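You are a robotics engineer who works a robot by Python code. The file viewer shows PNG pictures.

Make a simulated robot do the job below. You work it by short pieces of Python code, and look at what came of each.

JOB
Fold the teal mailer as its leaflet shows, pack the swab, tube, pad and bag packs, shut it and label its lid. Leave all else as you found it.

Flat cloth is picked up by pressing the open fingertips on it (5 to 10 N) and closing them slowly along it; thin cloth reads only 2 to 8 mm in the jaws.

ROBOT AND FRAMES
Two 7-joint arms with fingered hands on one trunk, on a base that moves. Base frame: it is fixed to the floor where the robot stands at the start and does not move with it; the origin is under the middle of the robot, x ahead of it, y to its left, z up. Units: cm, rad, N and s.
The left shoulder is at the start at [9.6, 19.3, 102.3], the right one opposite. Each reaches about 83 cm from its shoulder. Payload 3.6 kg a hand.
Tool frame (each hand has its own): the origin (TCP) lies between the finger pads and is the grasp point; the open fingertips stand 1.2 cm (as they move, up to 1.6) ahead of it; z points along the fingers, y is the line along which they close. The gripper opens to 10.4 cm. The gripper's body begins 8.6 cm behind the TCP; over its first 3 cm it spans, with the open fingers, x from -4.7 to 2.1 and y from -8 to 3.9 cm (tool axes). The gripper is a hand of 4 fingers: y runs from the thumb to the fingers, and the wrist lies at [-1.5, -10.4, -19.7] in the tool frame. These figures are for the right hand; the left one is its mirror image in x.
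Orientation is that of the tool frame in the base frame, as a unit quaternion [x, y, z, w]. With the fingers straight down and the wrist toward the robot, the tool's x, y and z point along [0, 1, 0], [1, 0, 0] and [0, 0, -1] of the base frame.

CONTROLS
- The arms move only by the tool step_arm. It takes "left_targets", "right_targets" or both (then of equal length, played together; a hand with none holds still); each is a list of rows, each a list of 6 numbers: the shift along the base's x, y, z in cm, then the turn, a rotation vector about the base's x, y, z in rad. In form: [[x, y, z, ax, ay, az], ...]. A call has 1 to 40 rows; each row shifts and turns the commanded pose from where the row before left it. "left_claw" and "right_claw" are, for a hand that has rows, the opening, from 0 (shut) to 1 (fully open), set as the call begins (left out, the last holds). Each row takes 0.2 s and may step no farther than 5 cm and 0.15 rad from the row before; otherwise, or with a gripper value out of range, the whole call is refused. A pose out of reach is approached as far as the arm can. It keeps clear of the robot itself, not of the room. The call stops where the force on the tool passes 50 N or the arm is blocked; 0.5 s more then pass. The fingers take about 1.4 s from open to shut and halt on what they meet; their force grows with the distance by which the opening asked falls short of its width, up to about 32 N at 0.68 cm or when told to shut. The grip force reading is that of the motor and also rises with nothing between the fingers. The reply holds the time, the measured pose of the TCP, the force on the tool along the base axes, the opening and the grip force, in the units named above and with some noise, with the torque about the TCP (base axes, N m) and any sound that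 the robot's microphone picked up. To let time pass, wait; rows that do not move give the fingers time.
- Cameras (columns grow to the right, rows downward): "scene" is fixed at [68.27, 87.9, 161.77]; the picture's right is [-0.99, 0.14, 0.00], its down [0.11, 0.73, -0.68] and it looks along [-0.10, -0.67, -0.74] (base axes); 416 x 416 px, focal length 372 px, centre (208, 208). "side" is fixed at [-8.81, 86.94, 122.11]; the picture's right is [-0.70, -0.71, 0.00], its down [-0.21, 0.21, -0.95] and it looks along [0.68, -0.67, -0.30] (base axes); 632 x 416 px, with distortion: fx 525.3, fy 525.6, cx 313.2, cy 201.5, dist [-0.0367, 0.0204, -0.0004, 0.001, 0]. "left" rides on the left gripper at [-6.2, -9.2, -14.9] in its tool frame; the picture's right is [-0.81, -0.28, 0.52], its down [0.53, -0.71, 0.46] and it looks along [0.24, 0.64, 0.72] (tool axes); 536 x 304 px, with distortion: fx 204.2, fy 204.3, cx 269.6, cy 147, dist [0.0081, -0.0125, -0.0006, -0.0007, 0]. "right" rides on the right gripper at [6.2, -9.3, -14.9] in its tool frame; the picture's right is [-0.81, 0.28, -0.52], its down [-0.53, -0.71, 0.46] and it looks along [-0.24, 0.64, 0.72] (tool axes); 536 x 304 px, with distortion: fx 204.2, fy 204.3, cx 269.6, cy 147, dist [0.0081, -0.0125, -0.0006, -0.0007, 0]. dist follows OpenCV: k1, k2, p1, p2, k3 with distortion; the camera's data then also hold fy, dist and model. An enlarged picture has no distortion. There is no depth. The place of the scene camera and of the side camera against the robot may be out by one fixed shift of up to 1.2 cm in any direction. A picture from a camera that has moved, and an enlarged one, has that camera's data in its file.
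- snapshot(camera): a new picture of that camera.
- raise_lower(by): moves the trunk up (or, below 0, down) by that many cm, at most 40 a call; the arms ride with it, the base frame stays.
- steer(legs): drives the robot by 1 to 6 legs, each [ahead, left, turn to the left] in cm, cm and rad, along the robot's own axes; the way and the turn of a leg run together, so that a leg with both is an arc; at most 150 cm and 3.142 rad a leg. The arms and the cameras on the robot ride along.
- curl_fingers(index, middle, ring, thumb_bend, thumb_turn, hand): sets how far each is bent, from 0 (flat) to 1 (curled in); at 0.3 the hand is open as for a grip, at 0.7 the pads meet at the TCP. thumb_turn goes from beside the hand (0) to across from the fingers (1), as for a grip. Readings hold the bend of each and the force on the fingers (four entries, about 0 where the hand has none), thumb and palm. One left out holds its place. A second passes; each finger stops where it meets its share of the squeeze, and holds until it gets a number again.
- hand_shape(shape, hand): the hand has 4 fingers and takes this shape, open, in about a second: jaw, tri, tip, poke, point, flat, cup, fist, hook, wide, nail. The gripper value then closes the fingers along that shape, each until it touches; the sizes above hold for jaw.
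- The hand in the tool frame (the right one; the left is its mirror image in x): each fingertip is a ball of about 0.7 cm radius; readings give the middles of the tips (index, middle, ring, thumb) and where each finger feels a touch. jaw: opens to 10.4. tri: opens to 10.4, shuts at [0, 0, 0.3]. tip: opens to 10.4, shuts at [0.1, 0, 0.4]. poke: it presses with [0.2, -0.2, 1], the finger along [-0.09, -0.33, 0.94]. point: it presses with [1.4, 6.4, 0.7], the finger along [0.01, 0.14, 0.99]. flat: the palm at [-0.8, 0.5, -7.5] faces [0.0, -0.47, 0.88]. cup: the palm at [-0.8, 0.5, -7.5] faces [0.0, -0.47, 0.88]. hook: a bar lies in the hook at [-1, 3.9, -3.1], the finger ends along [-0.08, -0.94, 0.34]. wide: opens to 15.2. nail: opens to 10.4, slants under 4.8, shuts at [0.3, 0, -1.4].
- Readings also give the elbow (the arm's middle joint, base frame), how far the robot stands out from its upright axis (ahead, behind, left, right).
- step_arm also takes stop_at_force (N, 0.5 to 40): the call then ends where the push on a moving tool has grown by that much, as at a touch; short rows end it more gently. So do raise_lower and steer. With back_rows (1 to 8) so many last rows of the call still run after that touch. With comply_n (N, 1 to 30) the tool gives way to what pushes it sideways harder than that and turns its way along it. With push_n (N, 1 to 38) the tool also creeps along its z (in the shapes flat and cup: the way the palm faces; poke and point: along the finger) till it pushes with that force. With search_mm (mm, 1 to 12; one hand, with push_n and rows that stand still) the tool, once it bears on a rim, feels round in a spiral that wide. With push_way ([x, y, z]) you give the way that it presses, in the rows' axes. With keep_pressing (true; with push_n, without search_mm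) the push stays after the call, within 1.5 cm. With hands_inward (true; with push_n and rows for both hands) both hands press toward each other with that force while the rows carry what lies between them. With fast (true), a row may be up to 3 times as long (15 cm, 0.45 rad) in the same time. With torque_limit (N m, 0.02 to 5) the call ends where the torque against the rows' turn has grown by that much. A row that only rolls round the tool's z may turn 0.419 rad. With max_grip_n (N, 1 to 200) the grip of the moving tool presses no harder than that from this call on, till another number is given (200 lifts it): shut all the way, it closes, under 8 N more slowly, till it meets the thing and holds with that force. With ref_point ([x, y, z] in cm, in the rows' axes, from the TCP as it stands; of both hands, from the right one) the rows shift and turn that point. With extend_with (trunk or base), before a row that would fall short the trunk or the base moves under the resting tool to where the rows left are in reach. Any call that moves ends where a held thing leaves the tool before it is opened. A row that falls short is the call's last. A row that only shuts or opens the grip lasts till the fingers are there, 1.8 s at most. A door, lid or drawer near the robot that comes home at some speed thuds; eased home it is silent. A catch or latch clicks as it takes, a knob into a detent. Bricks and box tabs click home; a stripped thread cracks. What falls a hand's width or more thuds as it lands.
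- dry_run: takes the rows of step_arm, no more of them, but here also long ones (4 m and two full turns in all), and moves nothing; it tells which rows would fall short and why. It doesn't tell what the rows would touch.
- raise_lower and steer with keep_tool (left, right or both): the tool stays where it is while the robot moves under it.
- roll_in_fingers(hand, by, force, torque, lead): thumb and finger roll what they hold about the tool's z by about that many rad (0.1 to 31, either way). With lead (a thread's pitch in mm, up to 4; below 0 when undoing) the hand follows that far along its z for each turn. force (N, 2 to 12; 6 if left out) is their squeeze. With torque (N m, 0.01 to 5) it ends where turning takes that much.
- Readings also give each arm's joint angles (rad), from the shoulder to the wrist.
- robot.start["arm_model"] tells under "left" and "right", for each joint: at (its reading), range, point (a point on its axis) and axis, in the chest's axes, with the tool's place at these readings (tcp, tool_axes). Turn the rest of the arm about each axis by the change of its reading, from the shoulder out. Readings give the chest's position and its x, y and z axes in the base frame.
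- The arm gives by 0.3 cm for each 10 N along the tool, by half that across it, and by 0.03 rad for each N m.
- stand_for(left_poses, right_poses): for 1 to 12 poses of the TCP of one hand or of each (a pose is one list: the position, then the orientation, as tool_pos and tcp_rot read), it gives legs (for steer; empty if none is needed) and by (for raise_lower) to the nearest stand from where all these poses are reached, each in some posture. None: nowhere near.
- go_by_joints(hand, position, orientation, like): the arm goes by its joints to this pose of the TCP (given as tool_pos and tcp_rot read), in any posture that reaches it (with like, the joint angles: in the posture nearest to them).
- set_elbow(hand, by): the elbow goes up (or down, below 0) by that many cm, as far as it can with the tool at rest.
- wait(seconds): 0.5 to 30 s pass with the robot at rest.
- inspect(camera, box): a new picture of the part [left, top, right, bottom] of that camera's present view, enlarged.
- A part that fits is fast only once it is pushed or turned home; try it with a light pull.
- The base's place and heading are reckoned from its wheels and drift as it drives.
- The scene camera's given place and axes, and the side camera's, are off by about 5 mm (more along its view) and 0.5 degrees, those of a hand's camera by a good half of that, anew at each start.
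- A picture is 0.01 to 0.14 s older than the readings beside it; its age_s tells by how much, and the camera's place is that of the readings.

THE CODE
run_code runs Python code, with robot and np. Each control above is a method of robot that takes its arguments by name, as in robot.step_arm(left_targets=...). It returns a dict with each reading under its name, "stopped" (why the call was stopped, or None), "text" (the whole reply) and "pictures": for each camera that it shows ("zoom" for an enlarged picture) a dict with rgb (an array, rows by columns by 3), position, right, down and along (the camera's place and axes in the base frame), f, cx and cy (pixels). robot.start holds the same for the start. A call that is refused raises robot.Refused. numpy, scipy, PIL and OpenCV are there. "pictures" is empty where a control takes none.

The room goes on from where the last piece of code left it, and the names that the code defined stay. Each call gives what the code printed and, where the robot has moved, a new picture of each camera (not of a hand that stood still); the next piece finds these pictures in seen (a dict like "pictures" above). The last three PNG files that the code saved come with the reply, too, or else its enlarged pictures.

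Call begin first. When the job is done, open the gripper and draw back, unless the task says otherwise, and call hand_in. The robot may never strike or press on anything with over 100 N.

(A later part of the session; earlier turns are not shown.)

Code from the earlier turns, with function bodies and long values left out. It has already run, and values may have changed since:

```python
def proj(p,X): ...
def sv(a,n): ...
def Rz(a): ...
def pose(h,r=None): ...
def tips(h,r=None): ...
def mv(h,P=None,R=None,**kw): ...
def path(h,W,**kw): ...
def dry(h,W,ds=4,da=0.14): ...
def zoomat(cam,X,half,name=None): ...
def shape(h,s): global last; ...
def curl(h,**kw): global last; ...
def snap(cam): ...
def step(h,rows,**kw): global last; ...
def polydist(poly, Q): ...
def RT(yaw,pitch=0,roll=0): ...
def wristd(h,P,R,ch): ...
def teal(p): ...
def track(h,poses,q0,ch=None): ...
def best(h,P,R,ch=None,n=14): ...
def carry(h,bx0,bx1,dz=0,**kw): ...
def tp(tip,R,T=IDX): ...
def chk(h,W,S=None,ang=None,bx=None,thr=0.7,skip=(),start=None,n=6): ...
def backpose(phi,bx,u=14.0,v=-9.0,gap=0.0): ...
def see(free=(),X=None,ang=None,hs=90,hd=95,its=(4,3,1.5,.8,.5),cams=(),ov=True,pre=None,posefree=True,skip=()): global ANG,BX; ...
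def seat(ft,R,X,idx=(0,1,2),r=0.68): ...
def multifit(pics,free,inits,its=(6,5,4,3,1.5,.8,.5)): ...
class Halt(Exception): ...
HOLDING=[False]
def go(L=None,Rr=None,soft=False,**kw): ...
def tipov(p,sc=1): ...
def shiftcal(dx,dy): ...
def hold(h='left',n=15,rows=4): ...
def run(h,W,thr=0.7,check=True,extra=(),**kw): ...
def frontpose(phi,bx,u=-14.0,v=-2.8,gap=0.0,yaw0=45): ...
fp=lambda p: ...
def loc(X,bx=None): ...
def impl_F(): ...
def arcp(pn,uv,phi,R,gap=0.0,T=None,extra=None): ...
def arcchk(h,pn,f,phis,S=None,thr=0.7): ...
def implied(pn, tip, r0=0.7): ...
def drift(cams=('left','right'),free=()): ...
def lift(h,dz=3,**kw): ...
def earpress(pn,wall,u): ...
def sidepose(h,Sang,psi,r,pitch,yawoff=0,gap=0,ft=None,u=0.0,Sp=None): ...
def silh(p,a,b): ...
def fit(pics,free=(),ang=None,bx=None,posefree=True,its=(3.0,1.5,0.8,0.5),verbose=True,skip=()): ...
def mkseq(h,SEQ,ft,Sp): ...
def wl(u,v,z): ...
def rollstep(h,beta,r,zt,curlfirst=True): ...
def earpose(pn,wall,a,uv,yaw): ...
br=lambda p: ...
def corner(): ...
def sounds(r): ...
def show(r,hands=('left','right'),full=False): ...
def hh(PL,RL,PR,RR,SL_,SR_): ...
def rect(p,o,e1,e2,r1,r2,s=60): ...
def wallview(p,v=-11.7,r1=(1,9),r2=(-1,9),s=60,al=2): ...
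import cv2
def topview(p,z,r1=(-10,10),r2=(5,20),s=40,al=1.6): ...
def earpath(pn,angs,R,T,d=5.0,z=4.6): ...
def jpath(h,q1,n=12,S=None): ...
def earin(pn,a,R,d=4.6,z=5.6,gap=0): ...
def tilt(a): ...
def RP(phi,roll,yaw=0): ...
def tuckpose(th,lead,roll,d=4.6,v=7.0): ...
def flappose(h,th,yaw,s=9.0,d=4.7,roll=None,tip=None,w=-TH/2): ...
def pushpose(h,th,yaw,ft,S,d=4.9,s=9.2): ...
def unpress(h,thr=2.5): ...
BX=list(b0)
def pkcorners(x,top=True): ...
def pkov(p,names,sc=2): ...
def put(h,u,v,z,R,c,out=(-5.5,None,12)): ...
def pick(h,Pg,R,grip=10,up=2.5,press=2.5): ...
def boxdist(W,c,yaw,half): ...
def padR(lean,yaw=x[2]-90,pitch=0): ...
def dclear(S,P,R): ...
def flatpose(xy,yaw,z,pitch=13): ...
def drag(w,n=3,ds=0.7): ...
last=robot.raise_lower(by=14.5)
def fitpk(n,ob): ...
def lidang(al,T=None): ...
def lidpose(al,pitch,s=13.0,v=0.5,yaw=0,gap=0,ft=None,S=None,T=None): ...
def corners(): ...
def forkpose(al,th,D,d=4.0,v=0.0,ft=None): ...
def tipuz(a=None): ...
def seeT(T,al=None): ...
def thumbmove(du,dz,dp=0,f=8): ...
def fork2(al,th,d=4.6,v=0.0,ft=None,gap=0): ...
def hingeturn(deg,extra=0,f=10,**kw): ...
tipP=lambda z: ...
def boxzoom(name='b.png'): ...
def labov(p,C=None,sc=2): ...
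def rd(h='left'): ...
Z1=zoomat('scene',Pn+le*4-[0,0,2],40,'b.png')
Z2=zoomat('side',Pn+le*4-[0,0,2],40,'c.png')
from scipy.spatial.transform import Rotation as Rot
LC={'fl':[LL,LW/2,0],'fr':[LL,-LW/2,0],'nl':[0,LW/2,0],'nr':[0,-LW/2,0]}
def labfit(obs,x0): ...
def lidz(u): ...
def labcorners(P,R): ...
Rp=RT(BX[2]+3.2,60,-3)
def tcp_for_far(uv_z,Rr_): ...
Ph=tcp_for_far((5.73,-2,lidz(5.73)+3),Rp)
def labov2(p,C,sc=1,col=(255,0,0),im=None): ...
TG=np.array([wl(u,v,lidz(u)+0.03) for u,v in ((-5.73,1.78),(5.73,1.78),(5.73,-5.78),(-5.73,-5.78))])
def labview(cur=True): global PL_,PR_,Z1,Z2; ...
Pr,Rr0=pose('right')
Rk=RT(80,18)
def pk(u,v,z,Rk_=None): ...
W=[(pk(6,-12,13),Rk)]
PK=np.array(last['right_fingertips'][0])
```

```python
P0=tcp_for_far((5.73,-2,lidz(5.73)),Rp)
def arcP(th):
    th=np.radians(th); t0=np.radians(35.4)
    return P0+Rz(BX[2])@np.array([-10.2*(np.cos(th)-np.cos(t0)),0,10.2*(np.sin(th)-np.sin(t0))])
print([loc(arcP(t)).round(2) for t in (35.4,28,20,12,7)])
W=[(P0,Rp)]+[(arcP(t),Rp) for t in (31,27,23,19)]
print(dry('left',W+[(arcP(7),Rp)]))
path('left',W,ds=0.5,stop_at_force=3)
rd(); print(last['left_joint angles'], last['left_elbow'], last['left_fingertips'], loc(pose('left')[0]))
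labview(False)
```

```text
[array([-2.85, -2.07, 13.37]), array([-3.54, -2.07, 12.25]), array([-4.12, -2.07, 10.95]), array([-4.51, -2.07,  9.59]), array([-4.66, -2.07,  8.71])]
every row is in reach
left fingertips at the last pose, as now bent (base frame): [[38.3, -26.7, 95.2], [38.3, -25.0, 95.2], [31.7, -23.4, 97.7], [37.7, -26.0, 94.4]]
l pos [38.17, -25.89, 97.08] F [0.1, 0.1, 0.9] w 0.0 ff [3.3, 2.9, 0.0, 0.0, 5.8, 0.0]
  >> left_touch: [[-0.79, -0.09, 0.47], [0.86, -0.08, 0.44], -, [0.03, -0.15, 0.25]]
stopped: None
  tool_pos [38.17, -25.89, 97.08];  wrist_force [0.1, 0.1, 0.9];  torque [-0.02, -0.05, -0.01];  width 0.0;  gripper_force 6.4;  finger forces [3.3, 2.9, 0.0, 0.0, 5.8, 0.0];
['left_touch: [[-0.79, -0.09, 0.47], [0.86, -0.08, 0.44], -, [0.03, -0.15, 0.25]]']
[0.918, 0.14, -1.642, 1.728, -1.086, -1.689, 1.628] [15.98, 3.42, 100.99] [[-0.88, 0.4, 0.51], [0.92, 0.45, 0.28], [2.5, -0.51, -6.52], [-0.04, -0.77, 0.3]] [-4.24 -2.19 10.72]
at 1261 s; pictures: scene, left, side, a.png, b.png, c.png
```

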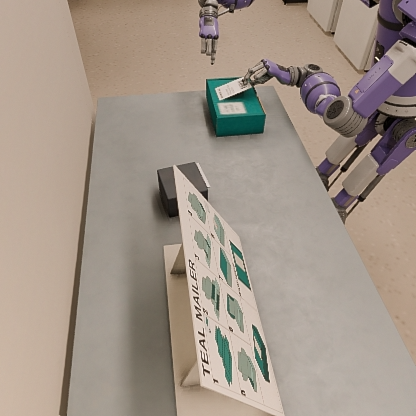

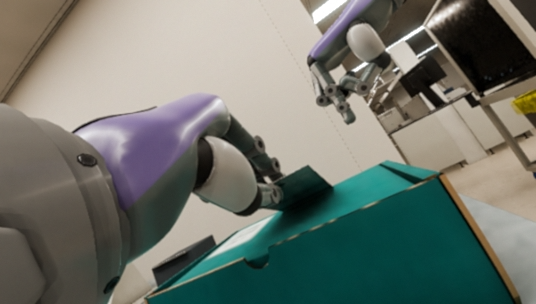

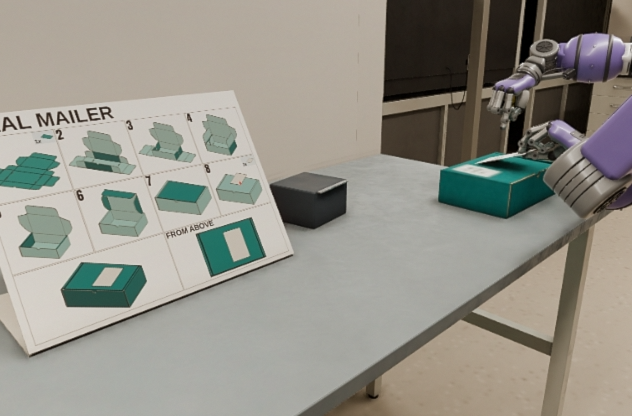

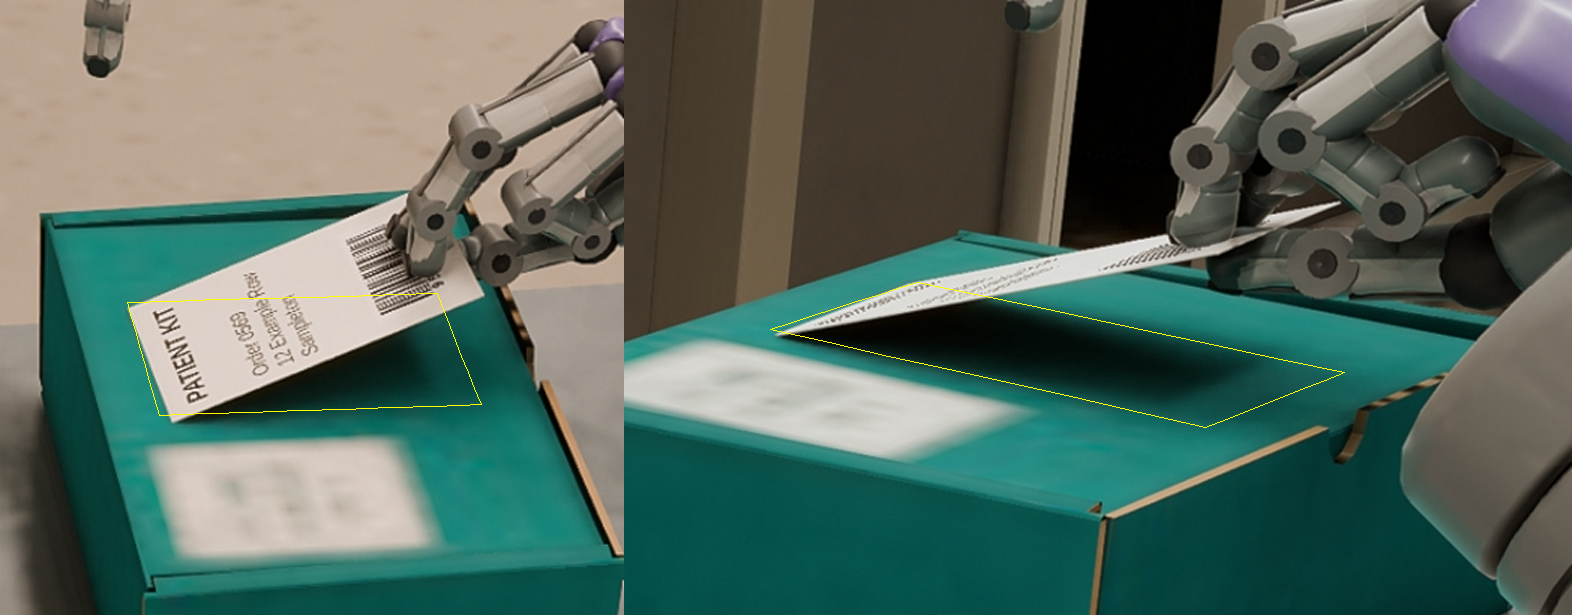

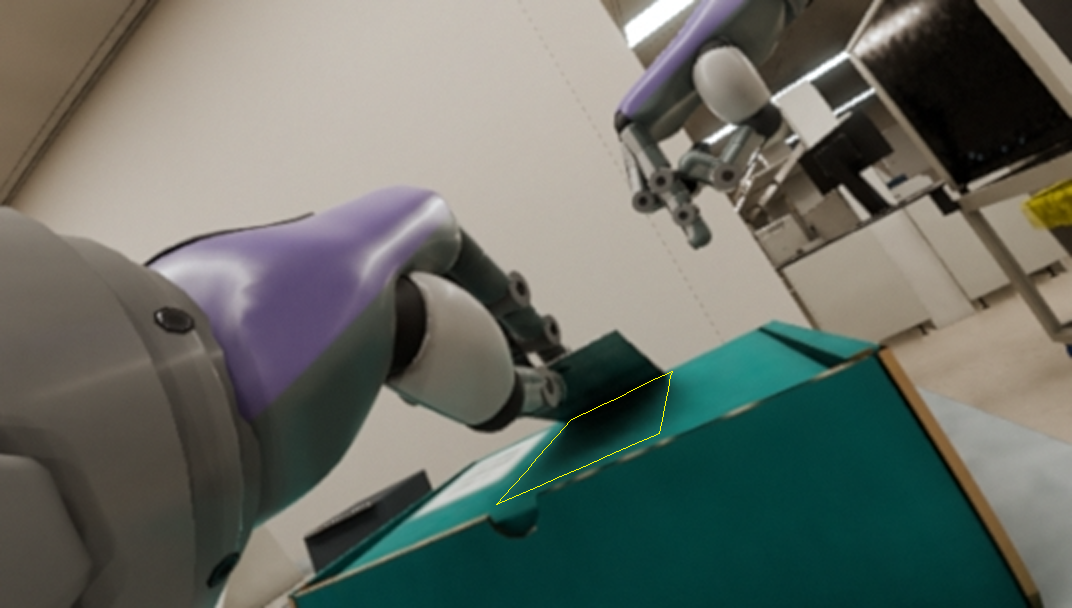

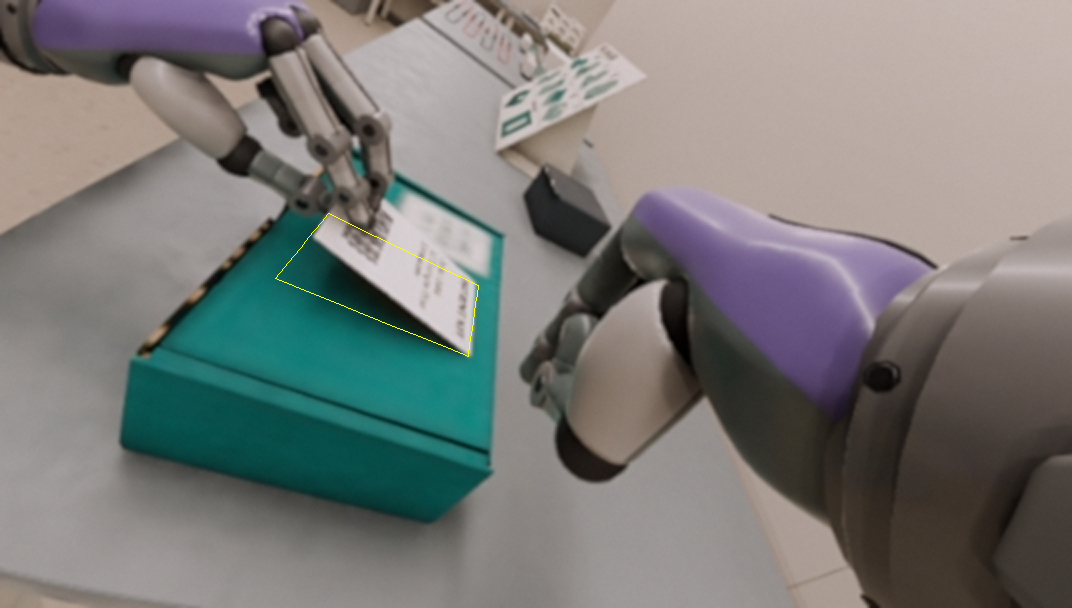

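```python
PRc=snap('right')
obs=[(Z1,'fl',(172/1.5-.17,422/1.5-.17),.5),(Z1,'fr',(129/1.5-.17,308/1.5-.17),.5),(Z1,'nl',(484/1.5-.17,295/1.5-.17),.5),
     (Z2,'fl',((775-624)/1.5-.17,336/1.5-.17),.3),(Z2,'fr',((912-624)/1.5-.17,282/1.5-.17),.2),
     (PRc,'fr',(469/2-.25,354/2-.25),1),(PRc,'nr',(313/2-.25,236/2-.25),1)]
x,f=labfit(obs,np.r_[pose('left')[0],0,19,0]); print(loc(x[:3]),x[3:],f.round(1))
Rl=Rot.from_euler('ZYX',x[3:],degrees=True).as_matrix()
for k in LC: print(k,loc(x[:3]+Rl@np.array(LC[k])).round(2))
print(Rot.from_matrix(pose('left')[1]@Rp.T).as_rotvec(degrees=True))
sv(topview(Z1,7.2,(-10,10),(-14,14),28,al=1.0),'a.png')
```

```text
[-5.22 -2.39 10.96] [ 3.11 18.85 -0.37] [-0.1 -0.  -1.5  0.3 -0.5 -0.3  0.4  0.4 -0.8  0.5  0.2 -0.4 -1.4 -1.1]
fl [5.33 2.12 7.23]
fr [ 5.86 -5.42  7.28]
nl [-5.49  1.38 10.94]
nr [-4.96 -6.16 10.98]
[ 0.38 -0.24  0.21]
at 1261 s; pictures: a.png
```

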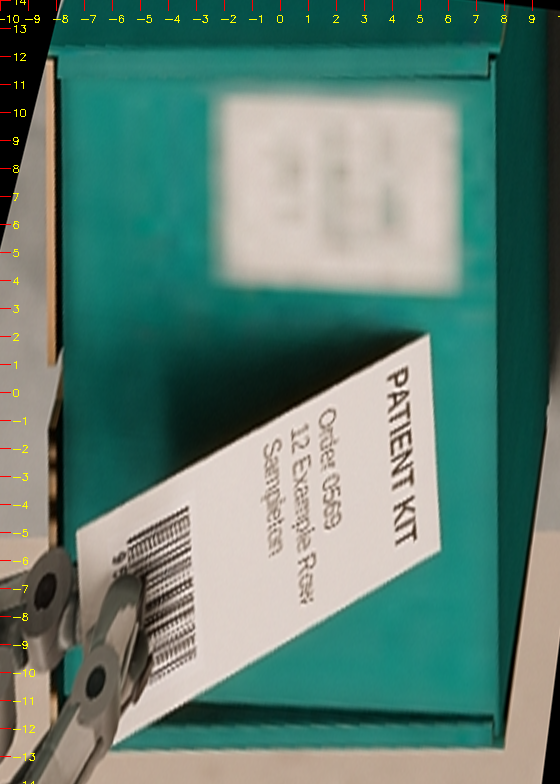

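```python
path('left',[(arcP(t),Rp) for t in (23,27,31,35.4)]+[(P0+[0,0,0.8],Rp)],ds=0.6)
Rp2=Rz(-3.4)@Rp
dP=Rz(BX[2])@np.array([0.12,0.22,0])
path('left',[(P0+dP+[0,0,0.8],Rp2)],ds=0.5)
W=[(P0+dP,Rp2)]+[(arcP(t)+dP,Rp2) for t in (31,27,23,19,15,11)]
path('left',W,ds=0.5,stop_at_force=3)
rd(); print(last['left_joint angles'], last['left_elbow'], last['left_fingertips'], loc(pose('left')[0]))
labview(False)
sv(topview(Z1,7.2,(-10,10),(-14,14),28,al=1.0),'b.png')
```

```text
l pos [39.56, -25.64, 100.63] F [0.4, -1.0, 0.3] w 0.0 ff [2.7, 2.4, 0.0, 0.0, 5.0, 0.0]
  >> left_touch: [[-0.92, -0.1, 0.43], [1.01, -0.07, 0.33], -, [-0.09, -0.11, 0.26]]
l pos [39.83, -25.62, 100.37] F [1.4, -0.5, 0.2] w 0.0 ff [2.7, 2.5, 0.0, 0.1, 5.1, 0.1]
  >> left_touch: [[-0.9, -0.1, 0.4], [0.86, -0.02, 0.35], -, [-0.04, -0.05, 0.33]]
l pos [37.9, -25.69, 95.93] F [0.3, 0.1, 0.1] w 0.0 ff [3.4, 3.0, 0.0, 0.0, 6.1, 0.1]
  >> left_touch: [[-0.92, -0.08, 0.53], [0.89, 0.08, 0.49], -, [-0.07, -0.13, 0.07]]
stopped: None
  tool_pos [37.9, -25.69, 95.93];  wrist_force [0.3, 0.1, 0.1];  torque [-0.01, -0.03, 0.02];  width 0.0;  gripper_force 7.2;  finger forces [3.4, 3.0, 0.0, 0.0, 6.1, 0.1];
['left_touch: [[-0.92, -0.08, 0.53], [0.89, 0.08, 0.49], -, [-0.07, -0.13, 0.07]]']
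[0.916, 0.183, -1.669, 1.735, -1.094, -1.637, 1.681] [16.01, 4.53, 100.92] [[-0.88, 0.4, 0.51], [0.84, 0.49, 0.3], [2.5, -0.51, -6.52], [-0.05, -0.76, 0.34]] [-4.51 -1.99  9.57]
at 1267 s; pictures: scene, left, side, a.png, c.png, b.png
```

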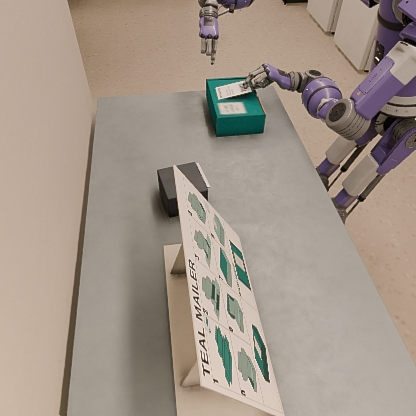

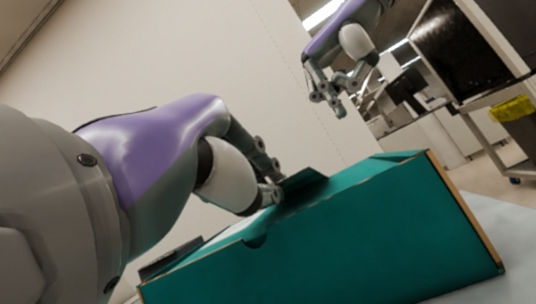

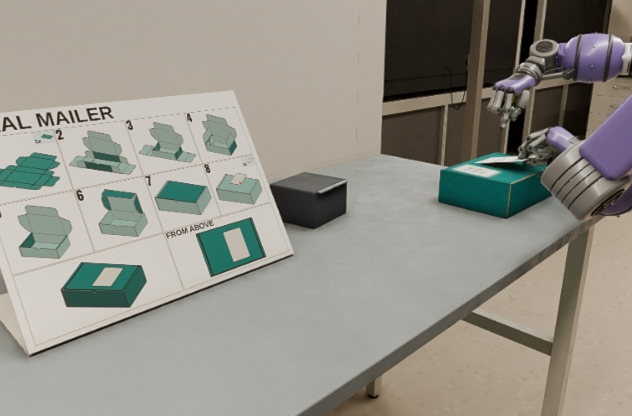

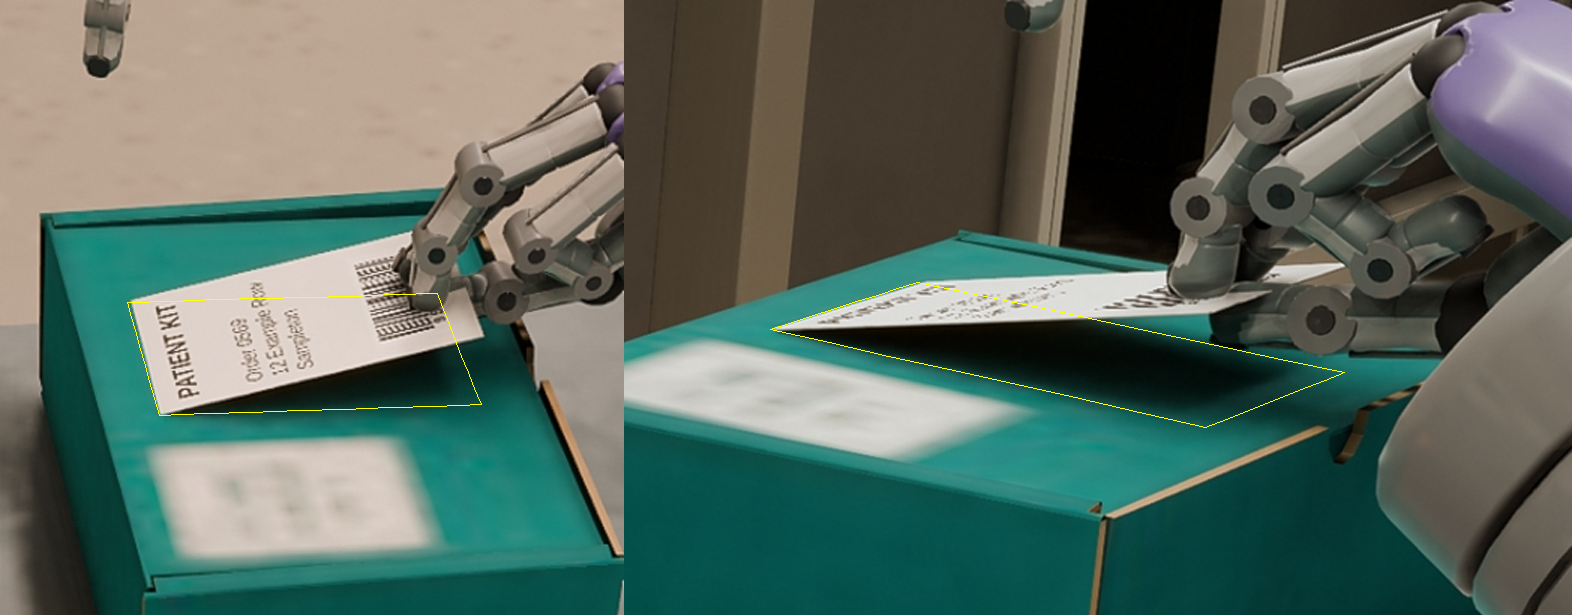

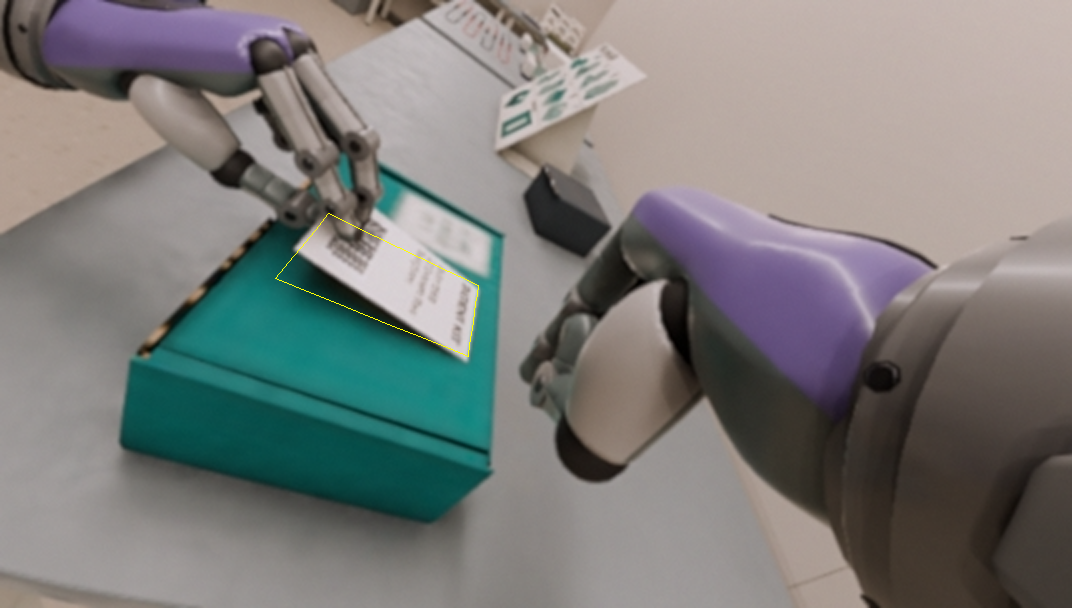

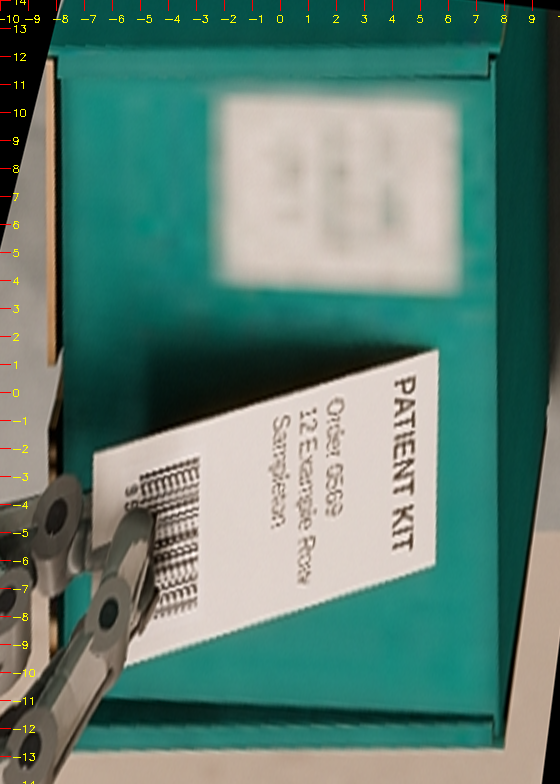

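```python
path('left',[(arcP(t)+dP,Rp2) for t in (9,6.5)],ds=0.25,stop_at_force=3)
rd(); print(loc(pose('left')[0]), [loc(t).round(2) for t in tips('left')])
W=[(pk(4.7,-6,12),Rk),(pk(4.7,-2.1,10),Rk),(pk(4.7,-2.1,8.3),Rk)]
print(dry('right',W))
path('right',W,ds=1.0,stop_at_force=3)
rd('right'); print([loc(t).round(2) for t in tips('right')])
labview(False)
```

```text
l pos [38.0, -25.6, 94.91] F [0.2, -0.1, 1.2] w 0.0 ff [3.8, 4.8, 0.0, 0.1, 8.0, 0.0]
  >> left_touch: [[-0.97, -0.03, 0.72], [0.7, 0.12, 0.81], -, [-0.14, -0.6, -0.39]]
stopped: None
  tool_pos [38.0, -25.6, 94.91];  wrist_force [0.2, -0.1, 1.2];  torque [-0.01, -0.08, 0.05];  width 0.0;  gripper_force 6.8;  finger forces [3.8, 4.8, 0.0, 0.1, 8.0, 0.0];
['left_touch: [[-0.97, -0.03, 0.72], [0.7, 0.12, 0.81], -, [-0.14, -0.6, -0.39]]']
[-4.42 -1.9   8.55] [array([-3.77, -2.78,  8.69]), array([-3.91, -1.05,  8.78]), array([-10.31,   0.76,  11.24]), array([-4.5 , -1.99,  7.73])]
every row is in reach
right fingertips at the last pose, as now bent (base frame): [[47.2, -25.8, 95.5], [47.9, -28.0, 100.1], [49.4, -28.8, 100.7], [46.5, -27.5, 99.5]]
r pos [47.43, -26.13, 95.74] F [-0.3, 0.0, 0.7] w 0.0 ff [0.0, 0.0, 0.0, 0.0, 0.0, 0.0]
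stopped: None
  tool_pos [47.43, -26.13, 95.74];  wrist_force [-0.3, 0.0, 0.7];  torque [-0.07, 0.0, -0.01];  width 0.0;  gripper_force 0.1;  finger forces [0.0, 0.0, 0.0, 0.0, 0.0, 0.0];
['left_touch: [[-0.9, 0.05, 0.7], [1.13, 0.09, 0.84], -, [-0.03, -0.53, -0.39]]']
[array([ 4.82, -2.15,  9.16]), array([ 5.64, -4.28, 13.77]), array([ 7.16, -4.93, 14.42]), array([ 4.24, -3.78, 13.23])]
at 1274 s; pictures: scene, right, left, side, a.png, b.png, c.png
```

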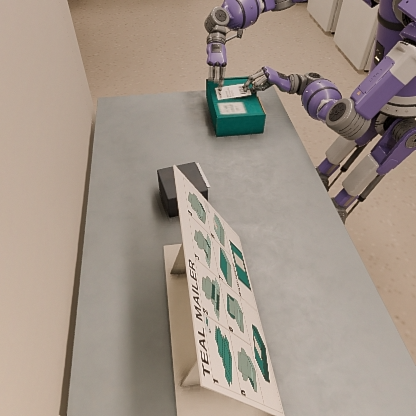

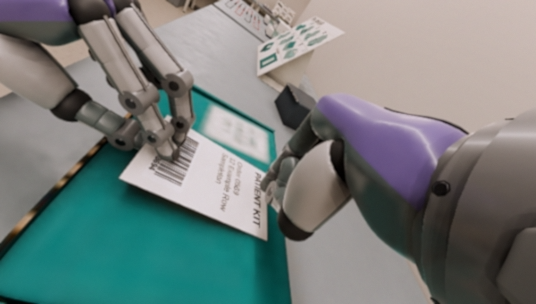

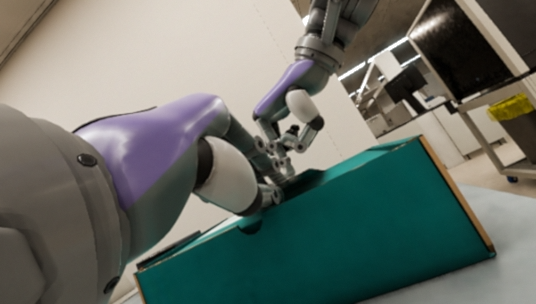

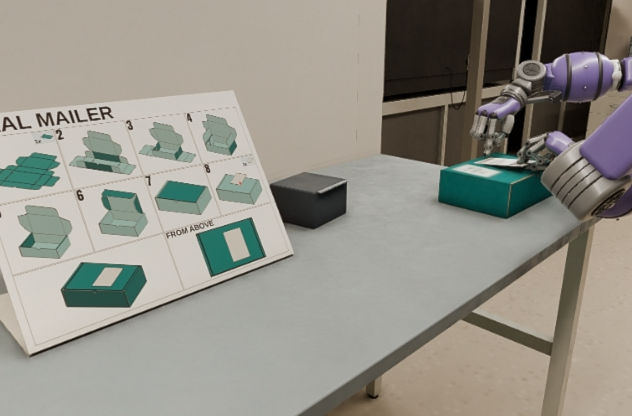

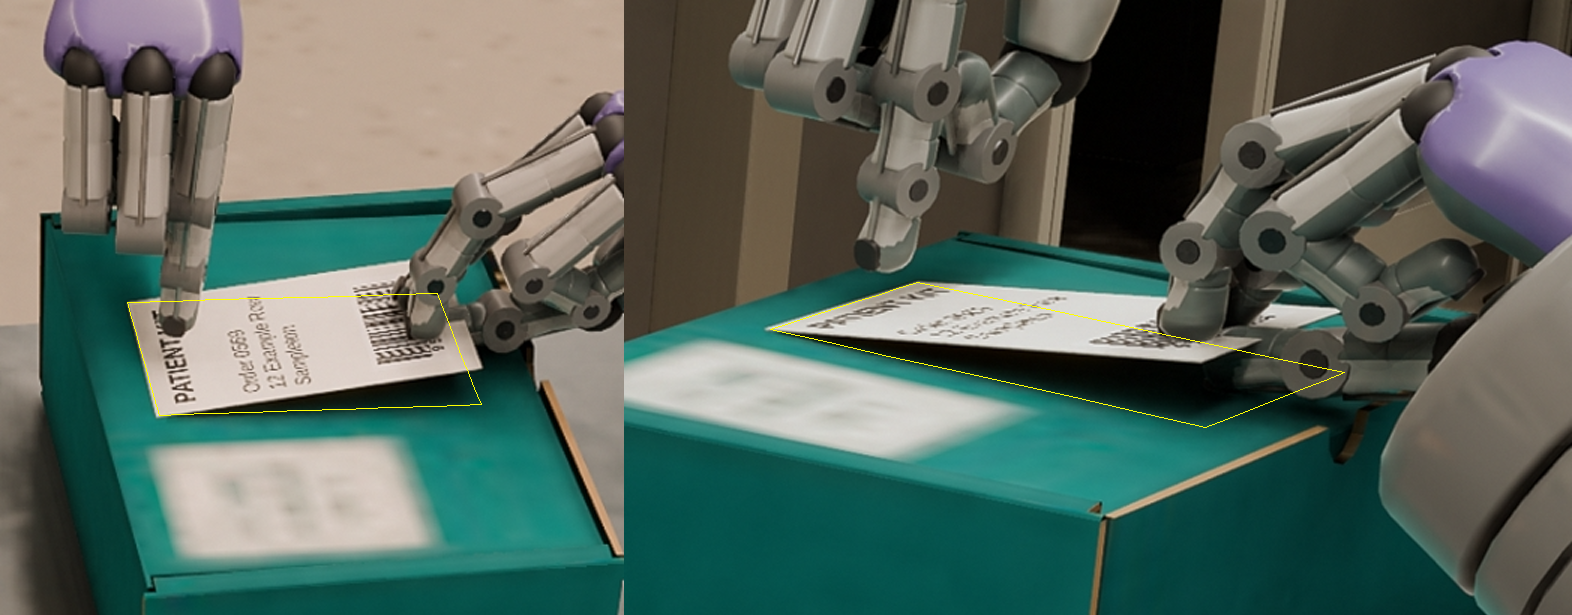

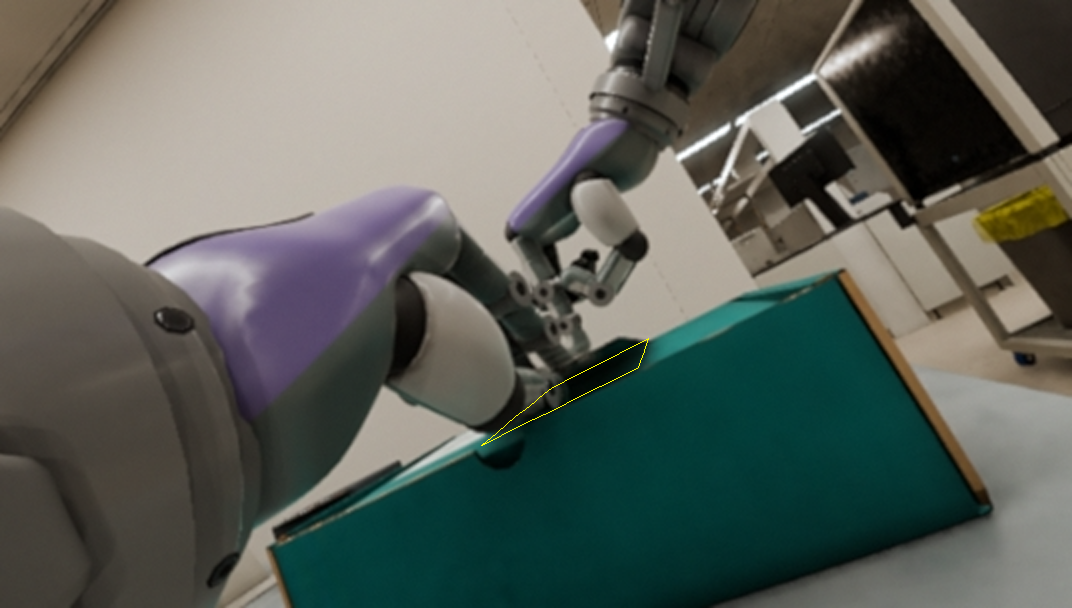

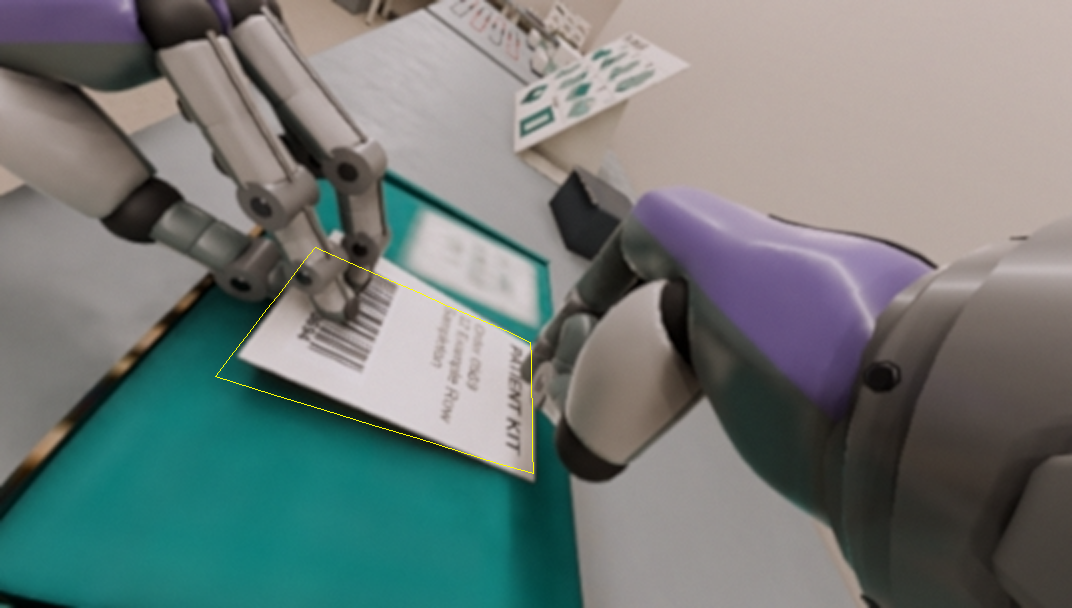

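```python
step('right',[[0,0,-0.2,0,0,0]]*3,stop_at_force=2)
rd('right')
step('right',[[0]*6]*6,push_n=1.8,push_way=[0,0,-1],keep_pressing=True)
rd('right'); print([loc(t).round(2) for t in tips('right')][0]); print(last['left_wrist_force'],last['left_bend'],last['left_finger forces'])
```

```text
stopped: None
  tool_pos [47.39, -26.1, 95.05];  wrist_force [0.6, 0.9, -0.9];  torque [0.04, -0.02, 0.01];  width 0.0;  gripper_force 0.0;  finger forces [0.0, 0.0, 0.0, 0.0, 0.0, 0.0];
['left_touch: [[-0.97, -0.05, 0.65], [0.99, 0.19, 0.69], -, [-0.13, -0.5, -0.35]]']
stopped: None
  tool_pos [47.29, -26.06, 94.73];  wrist_force [0.2, -0.2, 0.2];  torque [-0.02, 0.04, 0.01];  width 0.0;  gripper_force 0.1;  finger forces [0.1, 0.0, 0.0, 0.0, 0.1, 0.0];
['left_touch: [[-0.96, 0.04, 0.7], [1.01, 0.22, 0.71], -, [-0.11, -0.4, -0.39]]']
[ 4.68 -2.08  8.15]
[0.3, 0.2, 0.3] [0.69, 0.7, 1.0, 0.69, 1.0] [4.9, 3.6, 0.0, 0.0, 7.3, 0.0]
at 1276 s; pictures: scene, right, side
```

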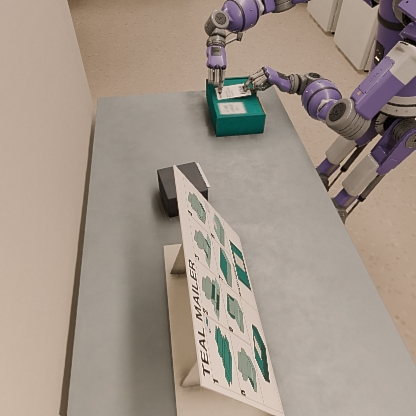

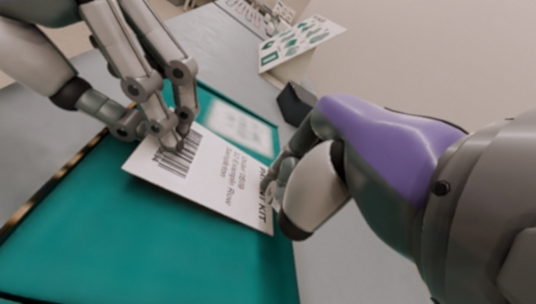

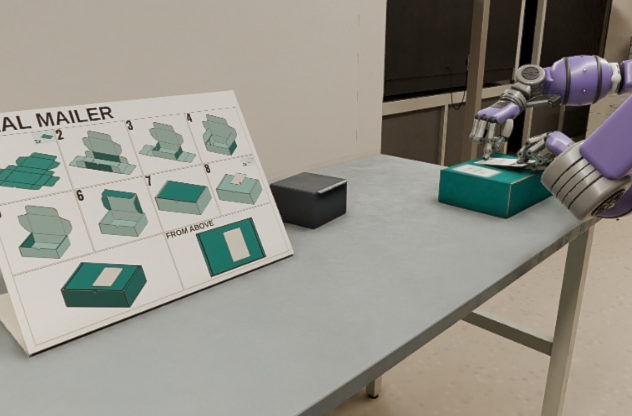

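```python
for i in range(3):
    step('right',[[0]*6]*5,push_n=2.2,push_way=[0,0,-1],keep_pressing=True)
    print(last['right_wrist_force'],last['right_finger forces'],[loc(t).round(2) for t in tips('right')][0],last['left_wrist_force'])
    if last['right_finger forces'][0]>0.8: break
labview(False)
```

```text
[-0.2, -0.8, 2.2] [2.5, 0.0, 0.0, 0.0, 0.0, 0.0] [ 4.58 -2.1   8.02] [0.0, -0.7, 0.8]
at 1278 s; pictures: scene, side, a.png, b.png, c.png
```

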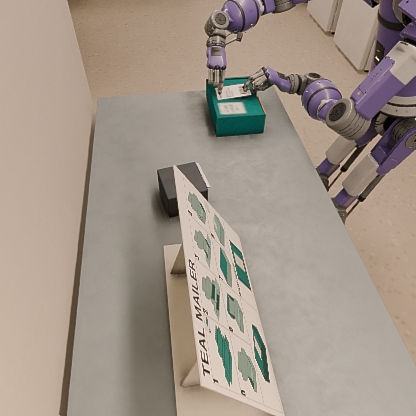

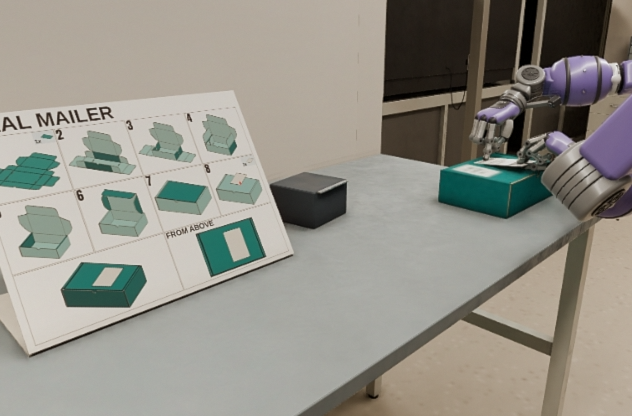

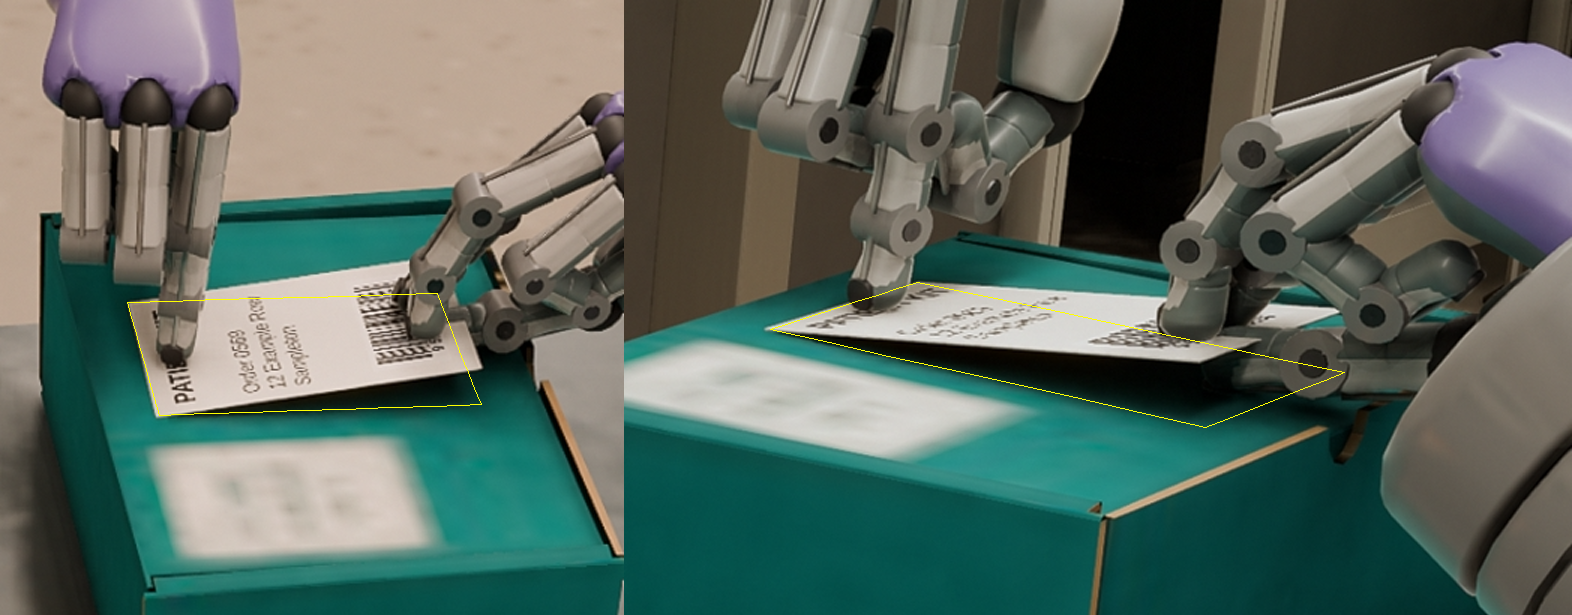

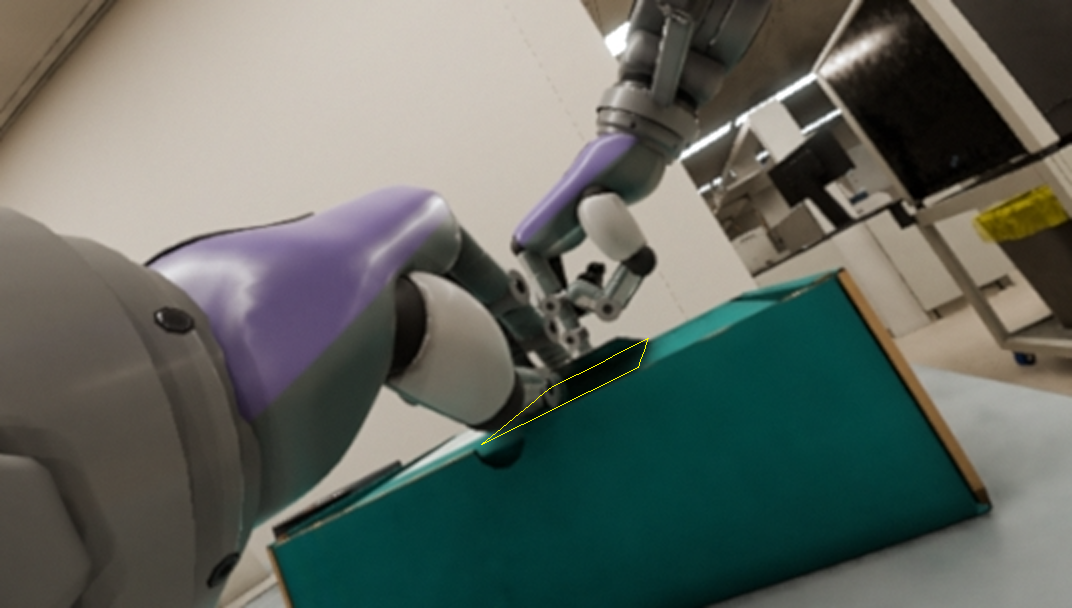

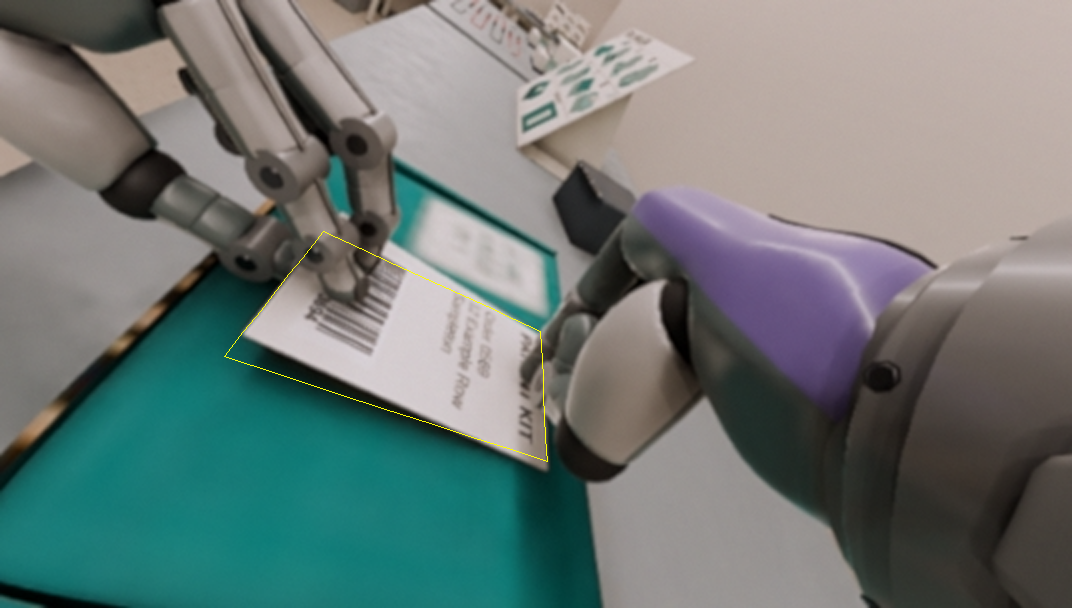

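```python
HOLDING[0]=False
curl('left',index=0.6,middle=0.6)
rd(); print([loc(t).round(2) for t in tips('left')], last['right_wrist_force'])
d=Rz(BX[2])@np.array([-0.3,0,0.02])
step('left',[list(d)+[0,0,0]]*8,stop_at_force=2.5)
rd(); print([loc(t).round(2) for t in tips('left')], last['right_wrist_force'],last['right_finger forces'])
labview(False)
```

```text
stopped: None
  tool_pos [37.96, -25.58, 94.89];  wrist_force [-0.3, 0.0, 0.0];  torque [0.0, 0.02, 0.01];  width 0.83;  gripper_force 0.2;  finger forces [0.1, 0.0, 0.1, 0.0, 0.3, 0.0];
['left_touch: [-, -, -, [-0.12, -0.63, -0.33]]', 'right_touch: [[0.54, 0.38, 1.08], -, -, -]']
[array([-3.36, -2.85,  9.43]), array([-3.48, -1.08,  9.45]), array([-10.33,   0.78,  11.25]), array([-4.64, -1.93,  7.71])] [-0.5, 1.0, 2.1]
stopped: None
  tool_pos [35.56, -25.59, 95.15];  wrist_force [0.3, 0.8, -0.5];  torque [0.0, 0.02, 0.0];  width 1.37;  gripper_force 0.2;  finger forces [0.0, 0.1, 0.0, 0.0, 0.1, 0.0];
['right_touch: [[0.54, -0.02, 1.01], -, -, -]']
[array([-5.39, -2.73, 10.17]), array([-5.56, -0.89, 10.32]), array([-12.73,   0.74,  11.51]), array([-7.03, -1.98,  7.97])] [1.1, 0.0, 0.9] [0.8, 0.0, 0.0, 0.1, 0.0, 0.1]
at 1281 s; pictures: scene, left, side, a.png, b.png, c.png
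```

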